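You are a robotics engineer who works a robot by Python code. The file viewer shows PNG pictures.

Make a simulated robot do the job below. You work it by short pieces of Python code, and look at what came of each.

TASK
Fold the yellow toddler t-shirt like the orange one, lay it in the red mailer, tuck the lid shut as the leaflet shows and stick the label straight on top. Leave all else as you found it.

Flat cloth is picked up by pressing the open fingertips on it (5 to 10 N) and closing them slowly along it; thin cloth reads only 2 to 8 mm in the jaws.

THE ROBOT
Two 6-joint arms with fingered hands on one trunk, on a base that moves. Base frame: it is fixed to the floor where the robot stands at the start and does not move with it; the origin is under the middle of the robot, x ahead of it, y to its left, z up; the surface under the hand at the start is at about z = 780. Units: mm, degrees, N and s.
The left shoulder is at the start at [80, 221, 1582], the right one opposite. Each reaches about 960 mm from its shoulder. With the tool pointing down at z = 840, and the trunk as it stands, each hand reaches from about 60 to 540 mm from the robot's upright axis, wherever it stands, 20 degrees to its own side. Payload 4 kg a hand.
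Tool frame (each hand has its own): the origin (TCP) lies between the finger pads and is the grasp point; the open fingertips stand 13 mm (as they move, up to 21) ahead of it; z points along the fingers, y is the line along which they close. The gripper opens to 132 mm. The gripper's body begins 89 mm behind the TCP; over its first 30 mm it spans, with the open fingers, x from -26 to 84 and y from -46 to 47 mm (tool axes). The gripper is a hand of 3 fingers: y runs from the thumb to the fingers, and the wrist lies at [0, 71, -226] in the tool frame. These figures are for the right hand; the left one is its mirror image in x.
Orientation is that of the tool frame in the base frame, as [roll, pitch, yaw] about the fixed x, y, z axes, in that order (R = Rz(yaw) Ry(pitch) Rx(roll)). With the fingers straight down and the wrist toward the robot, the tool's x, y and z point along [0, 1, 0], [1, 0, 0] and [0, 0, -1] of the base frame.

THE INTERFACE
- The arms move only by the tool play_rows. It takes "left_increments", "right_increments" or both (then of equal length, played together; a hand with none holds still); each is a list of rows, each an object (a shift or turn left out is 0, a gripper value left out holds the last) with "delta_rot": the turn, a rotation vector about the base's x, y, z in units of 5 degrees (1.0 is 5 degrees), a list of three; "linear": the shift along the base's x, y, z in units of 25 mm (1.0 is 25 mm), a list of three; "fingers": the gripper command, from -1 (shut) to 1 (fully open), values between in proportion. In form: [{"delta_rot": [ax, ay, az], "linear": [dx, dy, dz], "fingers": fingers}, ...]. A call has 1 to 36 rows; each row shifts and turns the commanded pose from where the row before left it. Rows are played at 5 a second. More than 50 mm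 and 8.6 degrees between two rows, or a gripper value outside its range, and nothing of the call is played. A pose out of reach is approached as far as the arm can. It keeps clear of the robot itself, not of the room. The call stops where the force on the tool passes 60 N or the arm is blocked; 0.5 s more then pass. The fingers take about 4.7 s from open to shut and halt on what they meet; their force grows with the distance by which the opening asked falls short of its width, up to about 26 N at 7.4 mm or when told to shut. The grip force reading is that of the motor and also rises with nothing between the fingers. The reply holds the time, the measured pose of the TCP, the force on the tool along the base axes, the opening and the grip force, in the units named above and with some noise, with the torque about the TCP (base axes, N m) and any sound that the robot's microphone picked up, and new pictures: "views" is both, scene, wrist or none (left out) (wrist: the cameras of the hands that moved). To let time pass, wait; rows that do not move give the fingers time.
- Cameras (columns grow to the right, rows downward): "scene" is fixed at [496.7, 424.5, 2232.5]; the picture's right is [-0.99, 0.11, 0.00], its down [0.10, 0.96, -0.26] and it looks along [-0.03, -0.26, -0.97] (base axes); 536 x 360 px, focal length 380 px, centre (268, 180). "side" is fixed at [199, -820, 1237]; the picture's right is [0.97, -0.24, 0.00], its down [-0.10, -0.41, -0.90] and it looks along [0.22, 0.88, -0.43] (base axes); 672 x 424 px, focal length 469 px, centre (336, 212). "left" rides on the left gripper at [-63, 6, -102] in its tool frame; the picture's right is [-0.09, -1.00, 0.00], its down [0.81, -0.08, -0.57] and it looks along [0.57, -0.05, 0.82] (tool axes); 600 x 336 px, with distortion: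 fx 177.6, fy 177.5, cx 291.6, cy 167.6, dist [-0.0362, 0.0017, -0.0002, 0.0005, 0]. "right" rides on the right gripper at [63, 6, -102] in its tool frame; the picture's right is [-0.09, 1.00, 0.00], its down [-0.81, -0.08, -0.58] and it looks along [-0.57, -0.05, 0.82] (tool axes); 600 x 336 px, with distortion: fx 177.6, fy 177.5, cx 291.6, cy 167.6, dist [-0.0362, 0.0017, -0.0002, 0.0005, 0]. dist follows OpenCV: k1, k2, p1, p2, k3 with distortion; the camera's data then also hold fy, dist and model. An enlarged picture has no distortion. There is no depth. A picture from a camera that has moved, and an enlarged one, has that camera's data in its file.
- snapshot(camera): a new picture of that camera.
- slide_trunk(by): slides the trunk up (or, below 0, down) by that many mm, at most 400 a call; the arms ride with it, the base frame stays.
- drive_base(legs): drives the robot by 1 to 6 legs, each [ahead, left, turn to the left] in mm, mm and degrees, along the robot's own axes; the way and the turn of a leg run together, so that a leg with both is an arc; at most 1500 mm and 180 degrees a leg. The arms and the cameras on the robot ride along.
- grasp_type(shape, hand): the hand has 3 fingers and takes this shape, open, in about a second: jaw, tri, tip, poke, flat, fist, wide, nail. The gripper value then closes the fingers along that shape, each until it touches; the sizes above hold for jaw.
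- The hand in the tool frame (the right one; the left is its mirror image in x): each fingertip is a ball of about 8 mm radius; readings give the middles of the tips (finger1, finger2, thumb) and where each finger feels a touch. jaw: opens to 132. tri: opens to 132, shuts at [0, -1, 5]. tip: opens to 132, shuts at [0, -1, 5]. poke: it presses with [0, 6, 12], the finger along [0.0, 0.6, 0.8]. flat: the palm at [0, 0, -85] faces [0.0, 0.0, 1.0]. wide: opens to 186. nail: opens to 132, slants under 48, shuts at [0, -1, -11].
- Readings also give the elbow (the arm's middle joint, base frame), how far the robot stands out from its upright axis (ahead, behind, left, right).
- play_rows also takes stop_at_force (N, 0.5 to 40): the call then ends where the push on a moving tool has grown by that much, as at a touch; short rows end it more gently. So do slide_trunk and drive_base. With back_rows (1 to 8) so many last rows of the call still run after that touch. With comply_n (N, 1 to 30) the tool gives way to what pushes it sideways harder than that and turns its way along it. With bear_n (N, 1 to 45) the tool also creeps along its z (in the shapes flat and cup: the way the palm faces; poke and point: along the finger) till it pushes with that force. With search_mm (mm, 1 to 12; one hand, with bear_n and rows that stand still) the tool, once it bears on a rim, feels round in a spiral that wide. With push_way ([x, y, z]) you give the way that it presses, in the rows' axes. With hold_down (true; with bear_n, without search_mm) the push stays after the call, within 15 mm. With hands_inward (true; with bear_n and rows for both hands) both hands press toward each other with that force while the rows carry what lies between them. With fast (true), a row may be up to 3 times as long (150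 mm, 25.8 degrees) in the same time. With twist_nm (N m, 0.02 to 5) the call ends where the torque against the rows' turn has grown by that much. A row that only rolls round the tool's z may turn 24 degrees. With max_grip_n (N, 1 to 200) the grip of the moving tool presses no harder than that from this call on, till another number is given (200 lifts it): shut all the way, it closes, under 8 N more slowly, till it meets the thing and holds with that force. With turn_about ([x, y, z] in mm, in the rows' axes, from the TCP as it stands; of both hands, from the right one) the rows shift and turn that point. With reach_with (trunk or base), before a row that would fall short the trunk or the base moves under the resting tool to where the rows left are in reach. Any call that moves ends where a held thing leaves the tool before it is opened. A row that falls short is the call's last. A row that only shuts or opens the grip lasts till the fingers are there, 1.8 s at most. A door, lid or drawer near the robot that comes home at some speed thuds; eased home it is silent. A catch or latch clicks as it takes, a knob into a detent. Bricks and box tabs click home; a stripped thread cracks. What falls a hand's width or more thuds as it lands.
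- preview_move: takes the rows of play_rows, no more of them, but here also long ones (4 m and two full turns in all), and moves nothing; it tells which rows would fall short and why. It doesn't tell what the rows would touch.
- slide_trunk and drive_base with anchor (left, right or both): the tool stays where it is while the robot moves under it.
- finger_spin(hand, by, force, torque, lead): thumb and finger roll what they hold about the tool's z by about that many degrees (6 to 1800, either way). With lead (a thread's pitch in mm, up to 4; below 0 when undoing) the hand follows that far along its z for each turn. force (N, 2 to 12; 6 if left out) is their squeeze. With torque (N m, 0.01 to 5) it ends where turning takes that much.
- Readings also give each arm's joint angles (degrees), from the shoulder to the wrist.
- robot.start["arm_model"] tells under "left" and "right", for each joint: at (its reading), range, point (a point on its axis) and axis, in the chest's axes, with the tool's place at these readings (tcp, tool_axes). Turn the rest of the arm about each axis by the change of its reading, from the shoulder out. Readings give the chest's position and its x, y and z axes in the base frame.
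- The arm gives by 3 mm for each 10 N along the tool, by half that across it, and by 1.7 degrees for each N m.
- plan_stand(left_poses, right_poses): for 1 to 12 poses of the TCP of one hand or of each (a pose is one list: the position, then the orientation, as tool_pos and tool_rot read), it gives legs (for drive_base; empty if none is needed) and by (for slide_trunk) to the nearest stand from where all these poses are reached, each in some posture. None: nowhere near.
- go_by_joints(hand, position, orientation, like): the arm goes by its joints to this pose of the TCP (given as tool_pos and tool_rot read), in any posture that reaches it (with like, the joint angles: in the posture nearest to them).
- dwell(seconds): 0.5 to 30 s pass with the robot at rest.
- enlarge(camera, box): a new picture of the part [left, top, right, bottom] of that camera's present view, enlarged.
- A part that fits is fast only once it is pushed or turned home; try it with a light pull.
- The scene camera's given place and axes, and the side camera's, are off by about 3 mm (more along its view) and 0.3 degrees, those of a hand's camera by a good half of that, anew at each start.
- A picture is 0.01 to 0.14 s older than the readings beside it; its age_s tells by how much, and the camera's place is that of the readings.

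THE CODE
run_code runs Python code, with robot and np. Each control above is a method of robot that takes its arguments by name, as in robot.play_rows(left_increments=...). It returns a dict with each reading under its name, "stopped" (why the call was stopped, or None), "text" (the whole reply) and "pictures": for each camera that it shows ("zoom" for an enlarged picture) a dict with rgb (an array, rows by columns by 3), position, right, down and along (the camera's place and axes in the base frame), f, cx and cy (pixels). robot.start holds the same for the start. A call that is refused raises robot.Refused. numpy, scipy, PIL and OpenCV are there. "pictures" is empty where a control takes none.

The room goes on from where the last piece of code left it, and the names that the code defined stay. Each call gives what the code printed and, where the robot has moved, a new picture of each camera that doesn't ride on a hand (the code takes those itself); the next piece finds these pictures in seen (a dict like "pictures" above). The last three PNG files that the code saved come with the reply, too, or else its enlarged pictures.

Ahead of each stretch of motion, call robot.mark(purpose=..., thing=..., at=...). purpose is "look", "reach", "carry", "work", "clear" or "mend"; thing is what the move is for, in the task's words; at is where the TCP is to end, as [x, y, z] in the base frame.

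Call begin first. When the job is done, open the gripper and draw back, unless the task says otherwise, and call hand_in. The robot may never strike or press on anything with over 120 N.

Request:
begin()

```text
The code runs in /workdir/runs/start0.
time_s: 0.0
left_tool_pos: [312.4, 578.1, 950.6]
left_tool_rot: [-179.9, 0.0, 90.0]
left_wrist_force: [0.0, 0.0, 0.0]
left_ft_torque: [0.0, 0.0, 0.0]
left_grip_width: 131.9
left_grasp_force: 0.0
left_shape: jaw
left_fingertips: [[-11.7, 72.9, 5.0], [12.0, 73.8, 4.5], [-0.3, -75.3, 4.1]]
left_joint angles: [49.9, 13.6, 0.0, 74.6, -32.2, -112.9, -56.0]
left_elbow: [161.0, 316.0, 1226.0]
right_tool_pos: [577.5, -139.1, 952.0]
right_tool_rot: [-180.0, 0.0, 90.0]
right_wrist_force: [0.0, 0.0, 0.0]
right_ft_torque: [0.0, 0.0, 0.0]
right_grip_width: 131.9
right_grasp_force: 0.1
right_shape: jaw
right_fingertips: [[11.8, 73.6, 5.9], [-11.9, 73.9, 5.5], [0.8, -74.3, 4.1]]
right_joint angles: [-8.1, 35.4, 0.0, 40.7, 5.8, -115.6, 8.7]
right_elbow: [326.0, -186.0, 1298.0]
trunk travel left (down, up): [-834.0, 6.0]
robot x, y, heading: [-1.9, -1.7, -0.0]
stands out: [710.0, 290.0, 630.0, 300.0]
chest position: [4.1, 1.7, 1581.8]
chest axes: [[1.0, 0.0, -0.0026], [0.0, 1.0, -0.0011], [0.0026, 0.0011, 1.0]]
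at 0 s; pictures: scene, side
```

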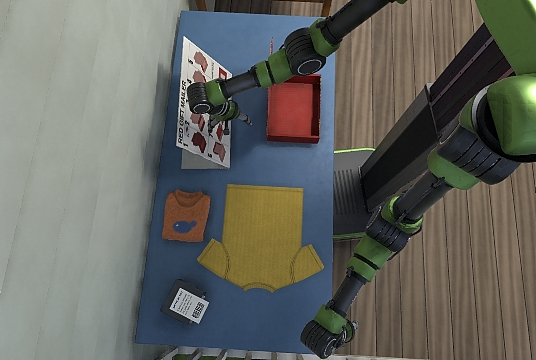

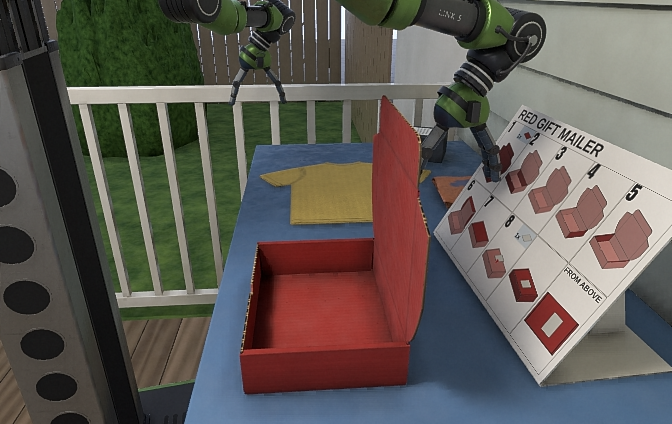

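```python
from PIL import Image
import os
def save(p,name,scale=1):
    im=Image.fromarray(np.asarray(p['rgb']).astype(np.uint8))
    if scale!=1: im=im.resize((int(im.width*scale),int(im.height*scale)),Image.LANCZOS)
    im.save(name)
print(robot.start.keys())
for k,v in robot.start['pictures'].items():
    print(k,{a:b for a,b in v.items() if a!='rgb'})
print(robot.start['arm_model'])
r=robot.enlarge(camera='side',box=[430,95,672,395]); z=r['pictures']['zoom']; print(z['rgb'].shape,{a:b for a,b in z.items() if a!='rgb'}); save(z,'a.png')
r=robot.enlarge(camera='scene',box=[150,160,340,340]); z=r['pictures']['zoom']; save(z,'b.png');print(z['rgb'].shape)
r=robot.enlarge(camera='scene',box=[160,20,340,180]); z=r['pictures']['zoom']; save(z,'c.png')
```

```text
dict_keys(['stopped', 'text', 'time_s', 'left_tool_pos', 'left_tool_rot', 'left_wrist_force', 'left_ft_torque', 'left_grip_width', 'left_grasp_force', 'left_shape', 'left_fingertips', 'left_joint angles', 'left_elbow', 'right_tool_pos', 'right_tool_rot', 'right_wrist_force', 'right_ft_torque', 'right_grip_width', 'right_grasp_force', 'right_shape', 'right_fingertips', 'right_joint angles', 'right_elbow', 'trunk travel left (down, up)', 'robot x, y, heading', 'stands out', 'chest position', 'chest axes', 'pictures', 'arm_model'])
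scene {'position': array([ 496.7,  424.5, 2232.5]), 'right': array([-0.9944,  0.106 ,  0.    ]), 'down': array([ 0.1023,  0.9599, -0.261 ]), 'along': array([-0.0277, -0.2596, -0.9653]), 'f': 380.1, 'cx': 268.0, 'cy': 180.0, 'age_s': 0.025}
right {'position': array([ 583.4,  -76. , 1054.4]), 'right': array([ 0.9956, -0.0936, -0.0013]), 'down': array([-0.0758, -0.8138,  0.5762]), 'along': array([-0.055 , -0.5736, -0.8173]), 'f': 177.6, 'cx': 291.6, 'cy': 167.6, 'fy': 177.5, 'dist': array([-0.0362,  0.0017, -0.0002,  0.0005,  0.    ]), 'model': 'radial', 'age_s': 0.029}
left {'position': array([ 318.2,  515.5, 1053.6]), 'right': array([-0.9958, -0.0917,  0.0021]), 'down': array([-0.0738,  0.815 ,  0.5748]), 'along': array([-0.0544,  0.5723, -0.8182]), 'f': 177.6, 'cx': 291.6, 'cy': 167.6, 'fy': 177.5, 'dist': array([-0.0362,  0.0017, -0.0002,  0.0005,  0.    ]), 'model': 'radial', 'age_s': 0.026}
side {'position': array([ 199., -820., 1237.]), 'right': array([ 0.9709, -0.2394,  0.    ]), 'down': array([-0.1023, -0.4149, -0.9041]), 'along': array([ 0.2164,  0.8778, -0.4273]), 'f': 468.7, 'cx': 336.0, 'cy': 212.0, 'age_s': 0.022}
{'left': {'at': [49.85, 13.61, 0.0, 74.6, -32.19, -112.89, -56.03], 'range': [[-107.0, 107.0], [-66.0, 124.0], [0.0, 0.0], [2.0, 147.0], [-164.0, 164.0], [-115.0, 115.0], [-172.0, 172.0]], 'point': [[75.7, 219.1, 104.2], [75.9, 219.2, 0.6], [93.3, 239.5, -108.7], [157.5, 315.2, -354.7], [227.4, 397.9, -395.7], [377.3, 575.6, -402.4], [332.5, 575.7, -456.2]], 'axis': [[-0.0026, -0.0011, 1.0], [0.7644, -0.6447, 0.0013], [0.0, 0.0, 0.0], [0.7644, -0.6447, 0.0013], [-0.6445, -0.7641, 0.0287], [0.6376, -0.5578, -0.5314], [0.6395, -0.0014, 0.7688]], 'slides': [False, False, False, False, False, False, False], 'tcp': [307.5, 576.1, -628.3], 'tool_axes': [[-0.0001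, 1.0, 0.0019], [1.0, 0.0, 0.0042], [0.0042, 0.0019, -1.0]]}, 'right': {'at': [-8.12, 35.41, 0.0, 40.68, 5.77, -115.57, 8.72], 'range': [[-107.0, 107.0], [-66.0, 124.0], [0.0, 0.0], [2.0, 147.0], [-164.0, 164.0], [-115.0, 115.0], [-172.0, 172.0]], 'point': [[75.7, -222.6, 103.7], [75.9, -222.5, 0.1], [140.7, -213.2, -91.4], [322.4, -187.1, -282.9], [418.7, -173.3, -345.8], [642.3, -141.4, -401.1], [597.5, -141.3, -454.9]], 'axis': [[0.0026, 0.0011, -1.0], [0.1413, -0.99, -0.0007], [0.0, 0.0, 0.0], [0.1413, -0.99, -0.0007], [0.9615, 0.1374, -0.2379], [0.1169, -0.9883, -0.0983], [-0.6393, 0.0008, -0.769]], 'slides': [False, False, False, False, False, False, False], 'tcp': [572.6, -141.1, -627.0], 'tool_axes': [[-0.0003, 1.0, 0.0013], [1.0, 0.0003, 0.0046], [0.0046, 0.0013, -1.0]]}}
(424, 672, 3) {'position': array([ 199., -820., 1237.]), 'right': array([ 0.9709, -0.2394,  0.    ]), 'down': array([-0.1023, -0.4149, -0.9041]), 'along': array([ 0.2164,  0.8778, -0.4273]), 'f': 662.5, 'cx': 197.1, 'cy': 165.4, 'age_s': 0.022}
(360, 536, 3)
at 0 s; pictures: a.png, b.png, c.png
```

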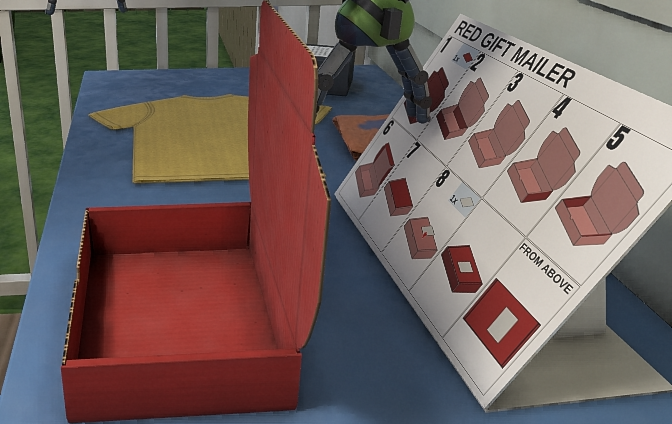

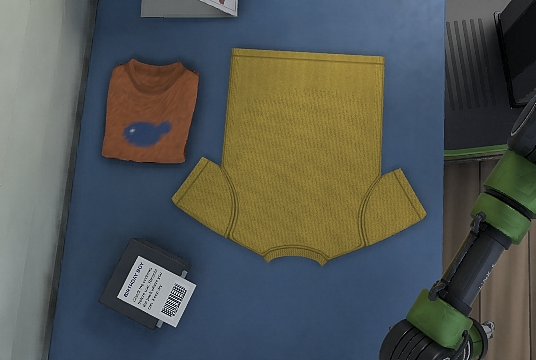

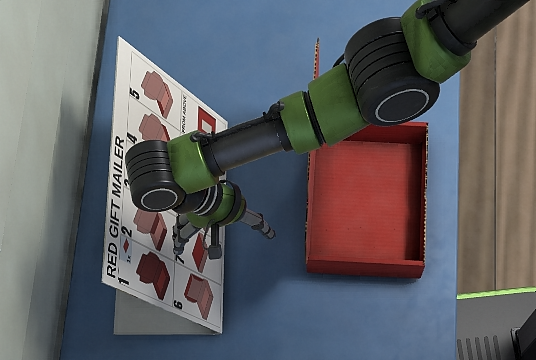

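```python
def zoom(cam,box,name,scale=2):
    r=robot.enlarge(camera=cam,box=list(box)); z=r['pictures']['zoom']; save(z,name,scale); return z
z1=zoom('side',[432,170,552,300],'a.png')
z2=zoom('side',[470,210,630,380],'b.png')
r=robot.snapshot(camera='right'); save(r['pictures']['right'],'c.png',2)
```

```text
at 0 s; pictures: a.png, b.png, c.png
```

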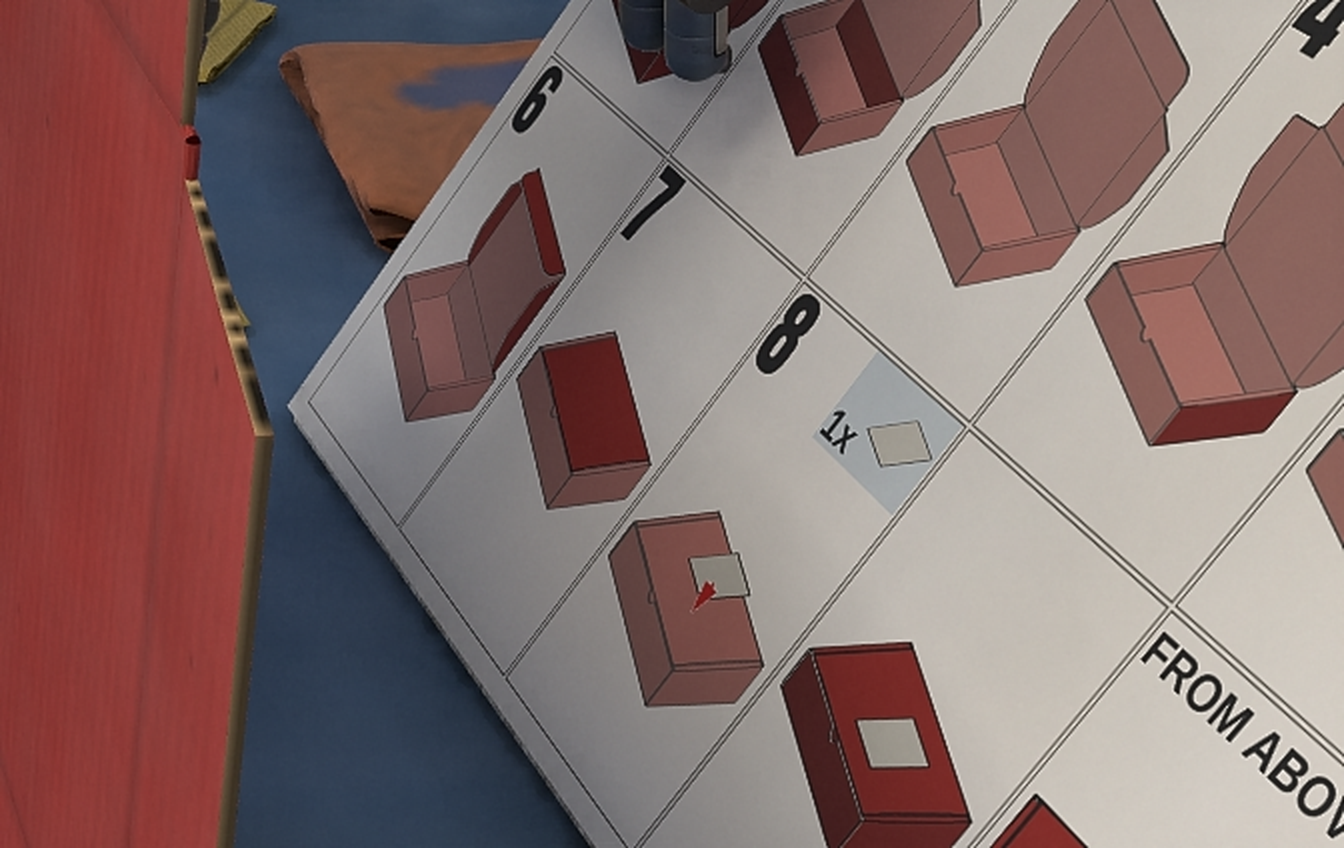

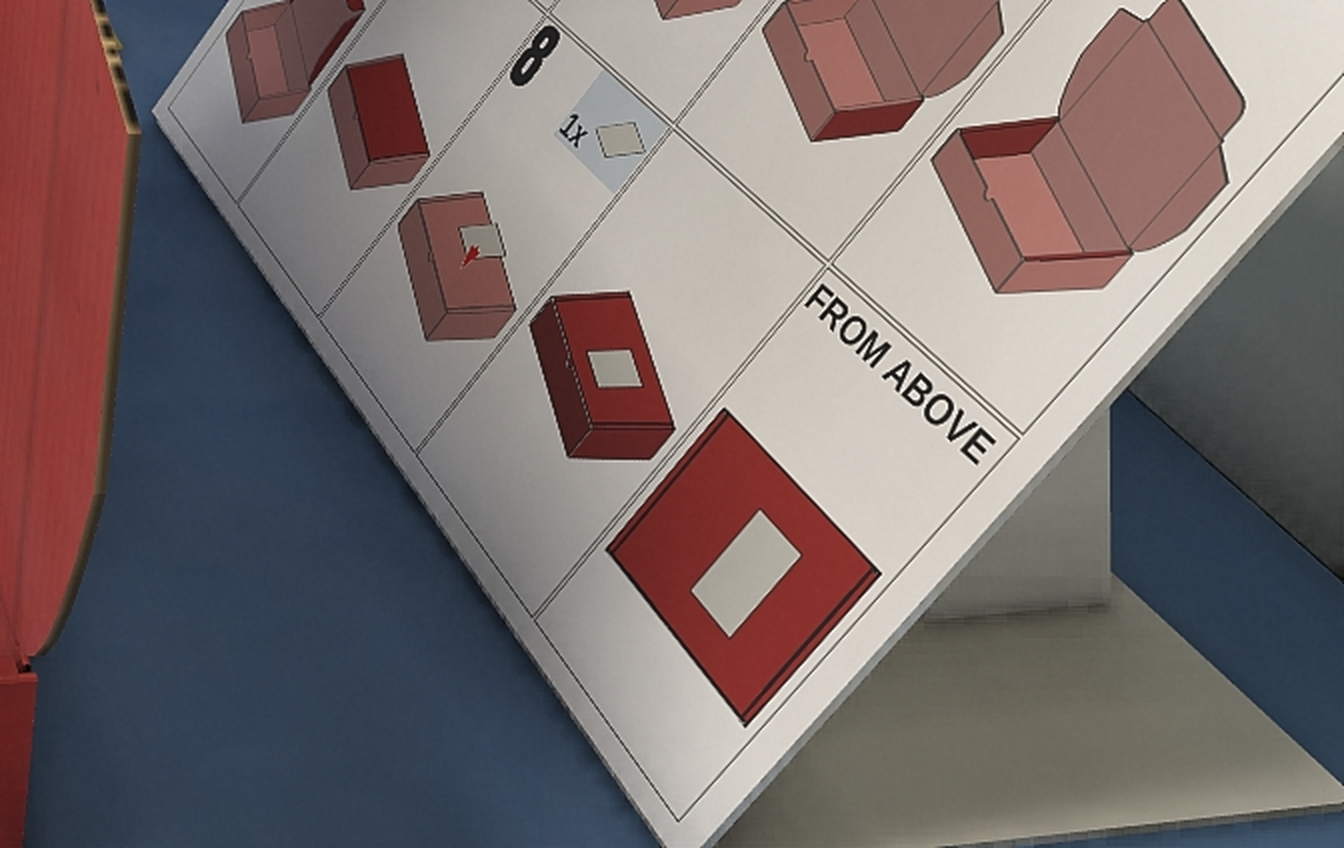

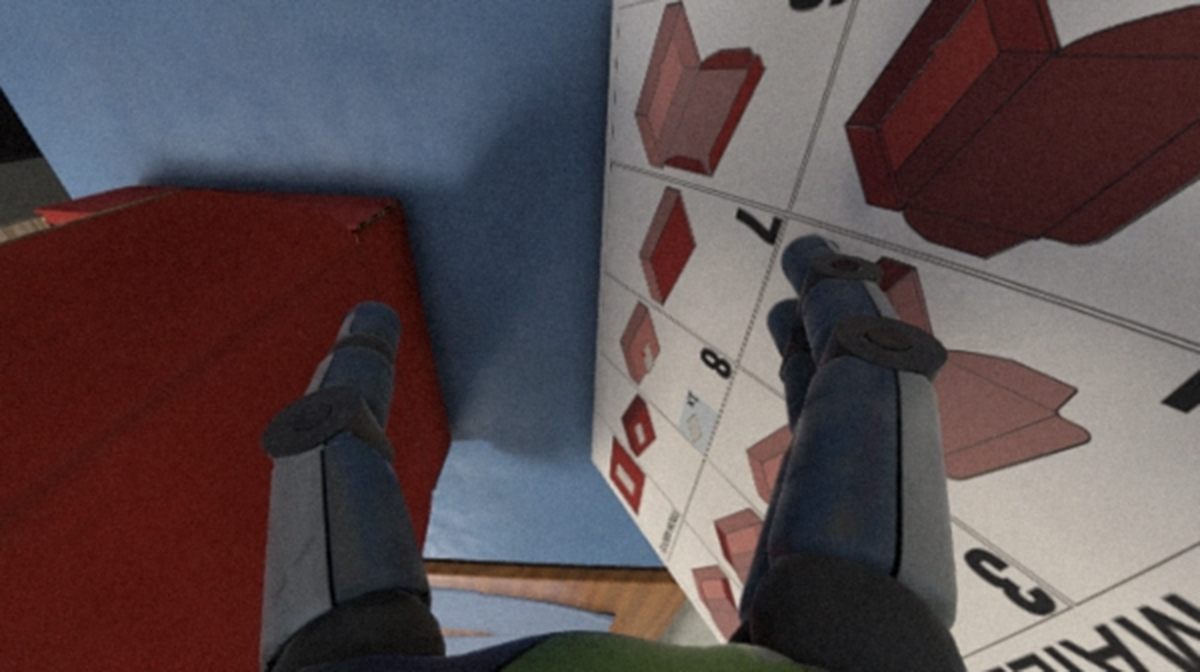

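```python
import cv2
def ray(p,u,v):
    x=(u-p['cx'])/p['f']; y=(v-p['cy'])/p.get('fy',p['f'])
    if 'dist' in p and p['dist'] is not None:
        K=np.array([[p['f'],0,p['cx']],[0,p.get('fy',p['f']),p['cy']],[0,0,1.]])
        q=cv2.undistortPoints(np.array([[[u,v]]],float),K,np.array(p['dist'],float))[0,0]; x,y=q
    d=np.array(p['along'])+x*np.array(p['right'])+y*np.array(p['down'])
    return np.array(p['position'],float),d/np.linalg.norm(d)
def onz(p,u,v,z):
    o,d=ray(p,u,v); return o+d*(z-o[2])/d[2]
def proj(p,P):
    P=np.atleast_2d(np.array(P,float))-np.array(p['position'])
    x=P@np.array(p['right']); y=P@np.array(p['down']); w=P@np.array(p['along'])
    x=x/w;y=y/w
    if 'dist' in p and p['dist'] is not None:
        k1,k2,p1,p2,k3=p['dist']; r2=x*x+y*y; s=1+k1*r2+k2*r2*r2+k3*r2**3
        x,y=x*s+2*p1*x*y+p2*(r2+2*x*x), y*s+p1*(r2+2*y*y)+2*p2*x*y
    return np.stack([p['cx']+p['f']*x,p['cy']+p.get('fy',p['f'])*y],-1)
def tri(*obs):
    A=np.zeros((3,3));b=np.zeros(3)
    R=[]
    for p,u,v in obs:
        o,d=ray(p,u,v); M=np.eye(3)-np.outer(d,d); A+=M;b+=M@o; R.append((M,o))
    X=np.linalg.solve(A,b)
    return X,[round(float(np.linalg.norm(M@(X-o))),1) for M,o in R]
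def ortho(p,x0,x1,y0,y1,z,s=2,name=None,grid=50):
    # top view, up = +x, left = +y
    xs=np.arange(x1,x0,-1/s); ys=np.arange(y1,y0,-1/s)
    X,Y=np.meshgrid(xs,ys,indexing='ij')
    uv=proj(p,np.stack([X.ravel(),Y.ravel(),np.full(X.size,z)],-1)).reshape(X.shape+(2,)).astype(np.float32)
    im=cv2.remap(np.ascontiguousarray(p['rgb']).astype(np.uint8),uv[...,0],uv[...,1],cv2.INTER_CUBIC)
    if grid:
        ov=im.copy()
        for gx in np.arange(np.ceil(x0/grid)*grid,x1,grid):
            r=int(round((x1-gx)*s)); cv2.line(ov,(0,r),(im.shape[1],r),(255,255,255),1); cv2.putText(im,str(int(gx)),(2,r-2),0,0.45,(255,255,255),1);cv2.putText(ov,str(int(gx)),(2,r-2),0,0.45,(255,255,255),1)
        for gy in np.arange(np.ceil(y0/grid)*grid,y1,grid):
            c=int(round((y1-gy)*s)); cv2.line(ov,(c,0),(c,im.shape[0]),(255,255,255),1); cv2.putText(im,str(int(gy)),(c+2,12),0,0.45,(255,255,255),1);cv2.putText(ov,str(int(gy)),(c+2,12),0,0.45,(255,255,255),1)
        im=cv2.addWeighted(im,0.7,ov,0.3,0)
    if name: Image.fromarray(im).save(name)
    return im
np.set_printoptions(precision=1,suppress=True)
S0=robot.start['pictures']
zs=robot.enlarge(camera='scene',box=[185,170,335,300])['pictures']['zoom']
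ortho(zs,250,800,20,520,780,2,'a.png')
zo=robot.enlarge(camera='scene',box=[145,180,235,245])['pictures']['zoom']
save(zo,'b.png',2)
zl=robot.enlarge(camera='scene',box=[145,270,235,332])['pictures']['zoom']
save(zl,'c.png',2)
```

```text
at 0 s; pictures: a.png, b.png, c.png
```

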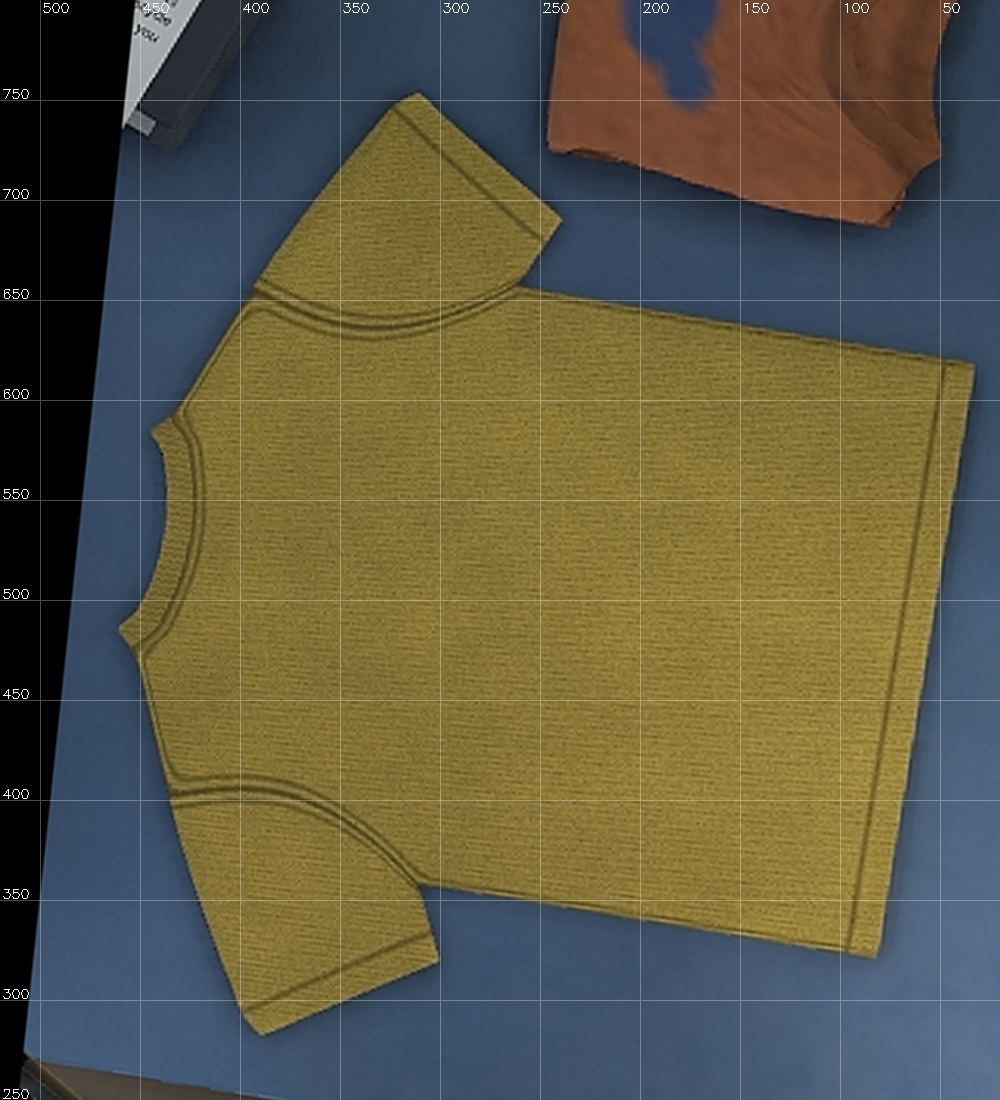

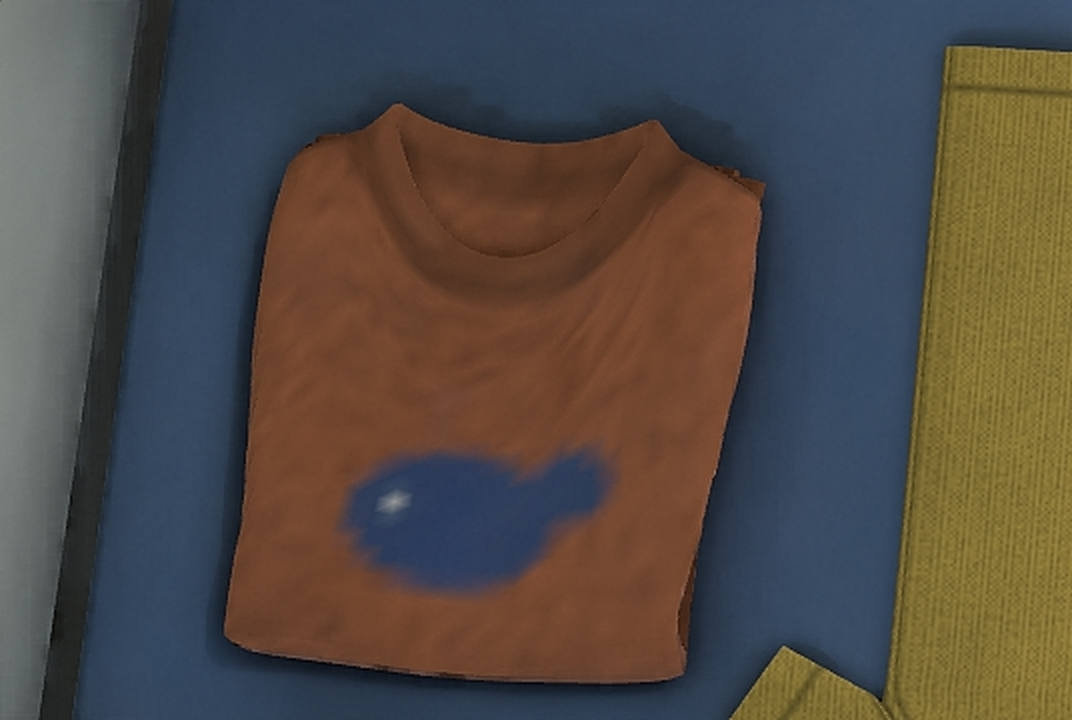

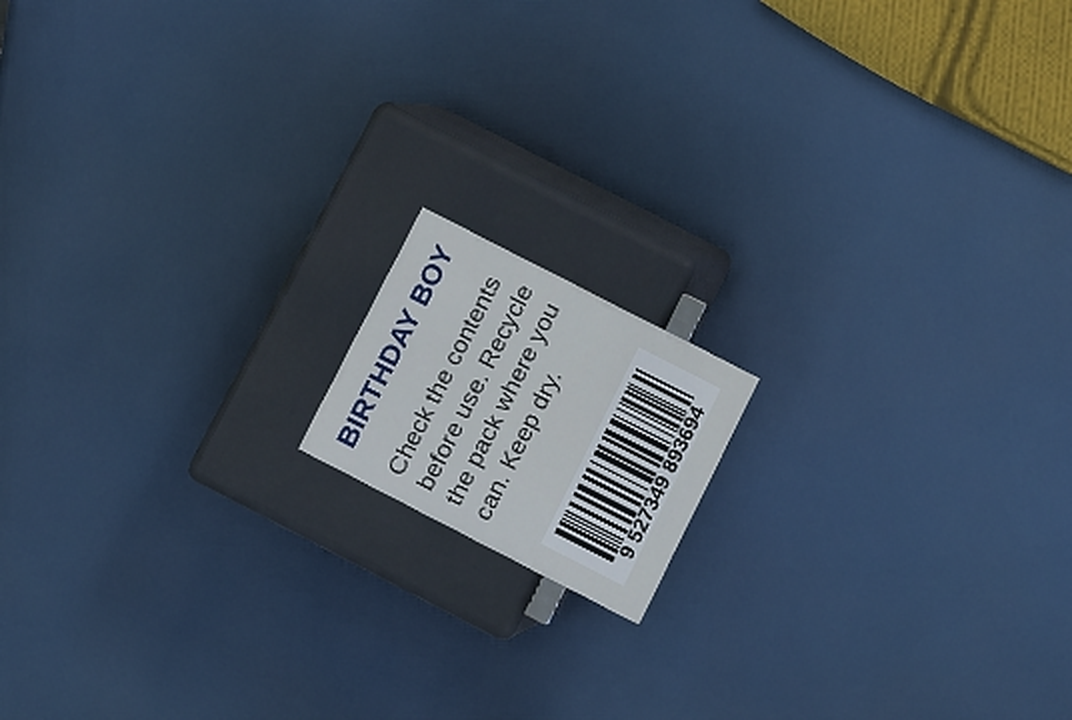

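```python
zo2=robot.enlarge(camera='scene',box=[140,175,240,255])['pictures']['zoom']
ortho(zo2,650,920,0,300,795,3.5,'a.png',grid=25)
zb=robot.enlarge(camera='scene',box=[245,30,345,150])['pictures']['zoom']
save(zb,'b.png',2.5)
zbs=robot.enlarge(camera='side',box=[220,85,460,405])['pictures']['zoom']
save(zbs,'c.png',2.5)
for z in (zb,zbs): print({a:b for a,b in z.items() if a!='rgb'})
```

```text
{'position': array([ 496.7,  424.5, 2232.5]), 'right': array([-1. ,  0.1,  0. ]), 'down': array([ 0.1,  1. , -0.3]), 'along': array([-0. , -0.3, -1. ]), 'f': 1140.2, 'cx': 187.0, 'cy': 450.0, 'age_s': 0.025}
{'position': array([ 199., -820., 1237.]), 'right': array([ 1. , -0.2,  0. ]), 'down': array([-0.1, -0.4, -0.9]), 'along': array([ 0.2,  0.9, -0.4]), 'f': 621.1, 'cx': 330.7, 'cy': 168.3, 'age_s': 0.022}
at 0 s; pictures: a.png, b.png, c.png
```

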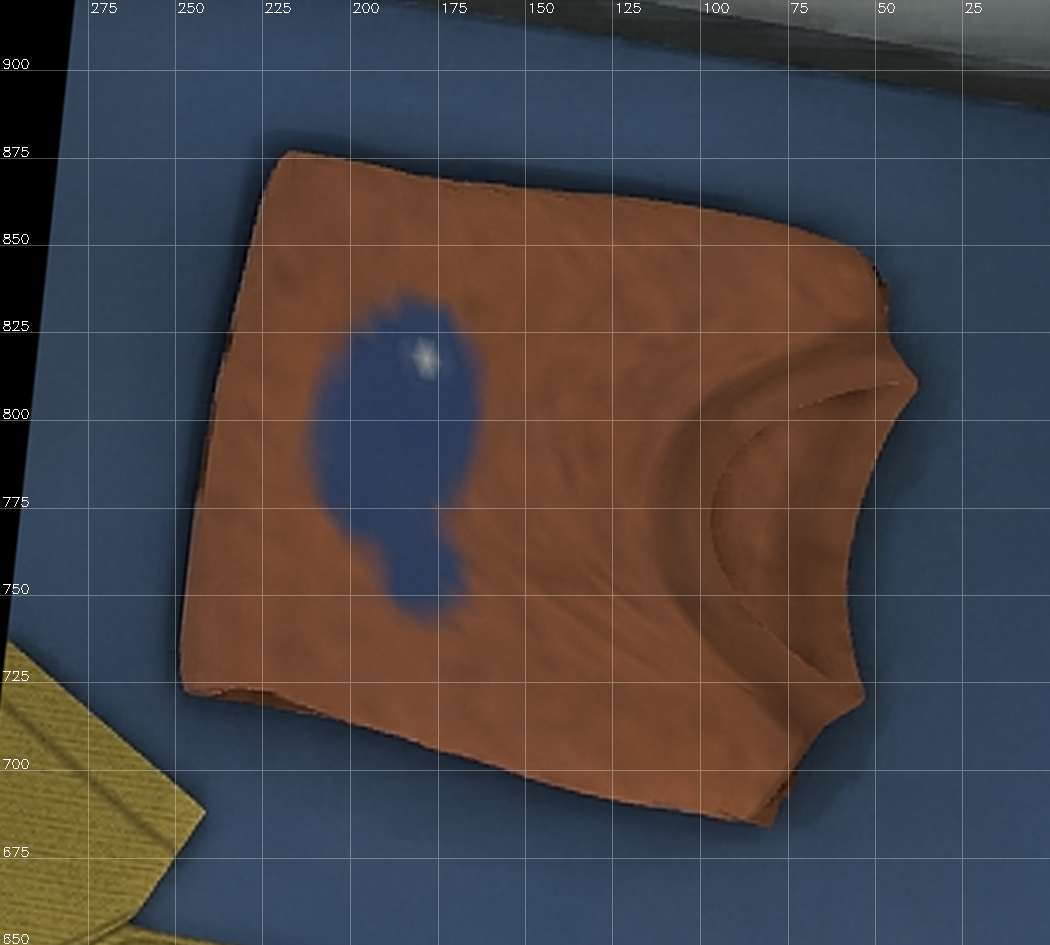

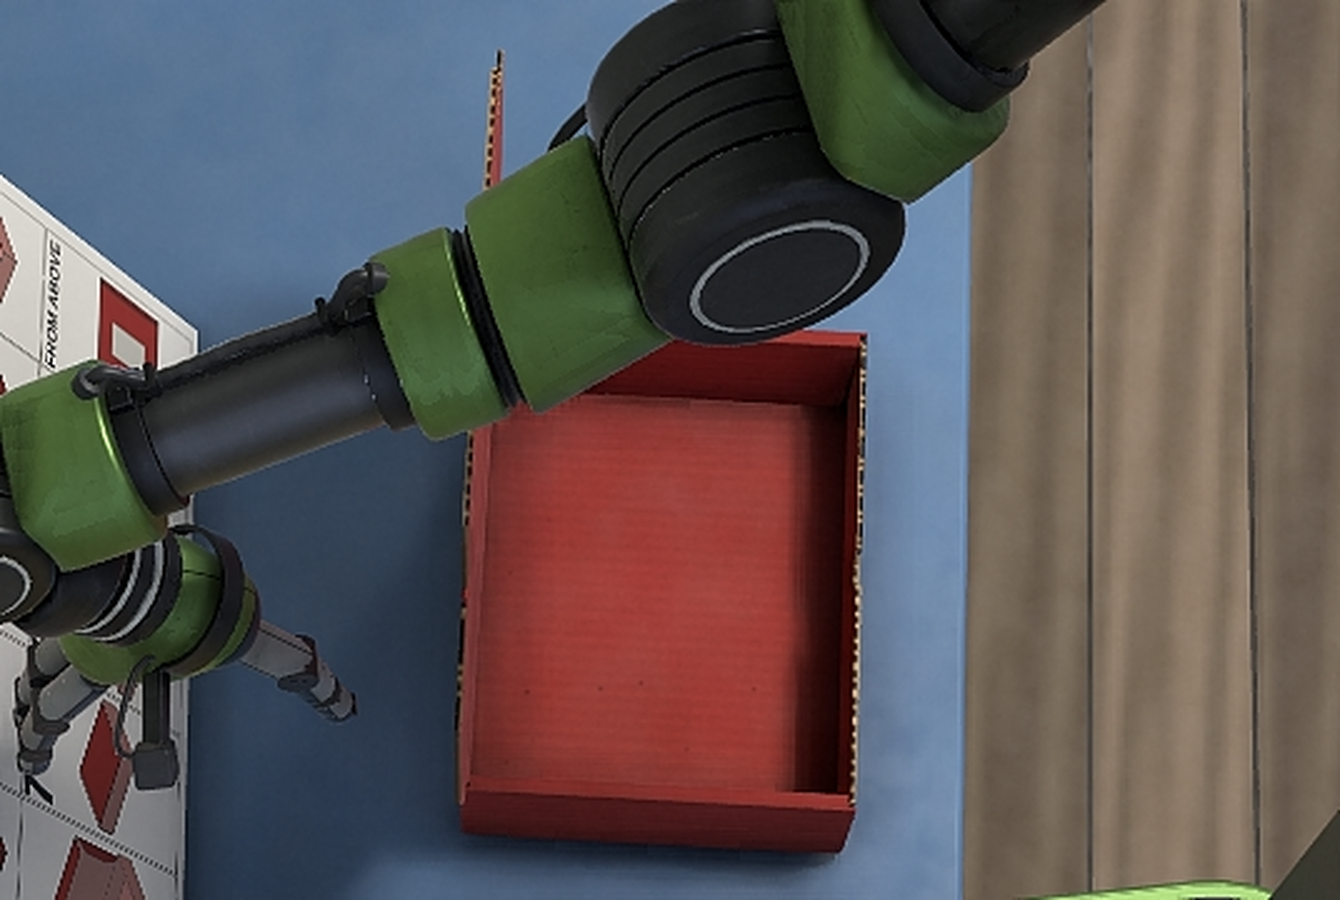

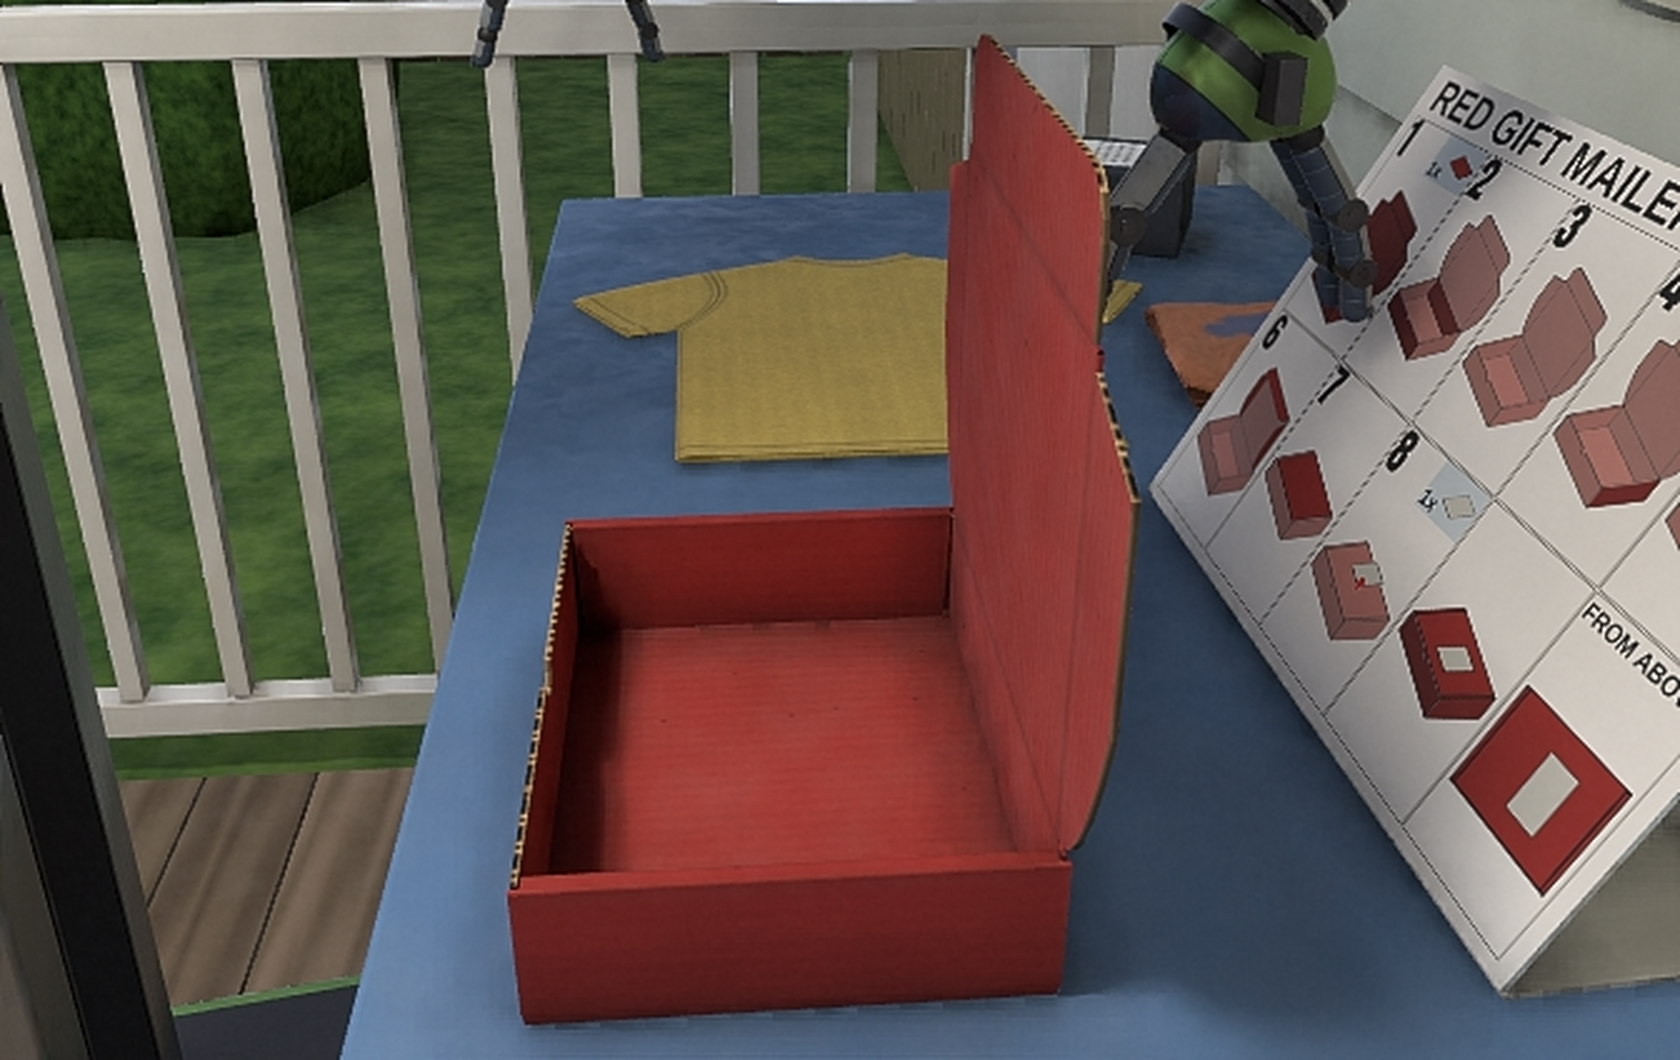

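```python
s=2.5
print('front top +y',tri((zb,853/s,808/s),(zbs,568/s,520/s)))
print('front top -y',tri((zb,866/s,334/s),(zbs,510/s,893/s)))
print('back top +y',tri((zb,466/s,795/s),(zbs,952/s,508/s)))
for n,(u,v) in dict(fb=(524,1023),bb=(1060,992)).items(): print(n,onz(zbs,u/s,v/s,780))
for n,(u,v) in dict(fb=(840,852),bb=(465,832)).items(): print(n,onz(zb,u/s,v/s,780))
print('hem corner',tri((zs,*proj(zs,[321,82,780])[0]),(zbs,677/s,462/s)))
print('sleeve corner',tri((zs,*proj(zs,[283,389,780])[0]),(zbs,573/s,301/s)))
print('tuck tip -y',tri((zb,500/s,50/s),(zbs,1103/s,170/s)))
zA=robot.enlarge(camera='side',box=[340,85,450,230])['pictures']['zoom']; save(zA,'a.png',2.5)
zB=robot.enlarge(camera='side',box=[230,230,340,400])['pictures']['zoom']; save(zB,'b.png',2.5)
zC=robot.enlarge(camera='side',box=[350,220,450,400])['pictures']['zoom']; save(zC,'c.png',2.5)
```

```text
front top +y (array([238.6, -97.6, 843.7]), [0.6, 0.6])
front top -y (array([ 192.4, -371. ,  842.9]), [0.6, 0.6])
back top +y (array([ 438.6, -127.4,  840.5]), [0.0, 0.0])
fb [ 191.6 -371.5  780. ]
bb [ 394.2 -405.5  780. ]
fb [238.  -97.1 780. ]
bb [ 438.9 -130.1  780. ]
hem corner (array([320.8,  81.8, 779.6]), [0.1, 0.1])
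sleeve corner (array([282.9, 389. , 781.4]), [0.3, 0.3])
tuck tip -y (array([ 395.1, -384.8, 1101.3]), [0.4, 0.4])
at 0 s; pictures: a.png, b.png, c.png
```

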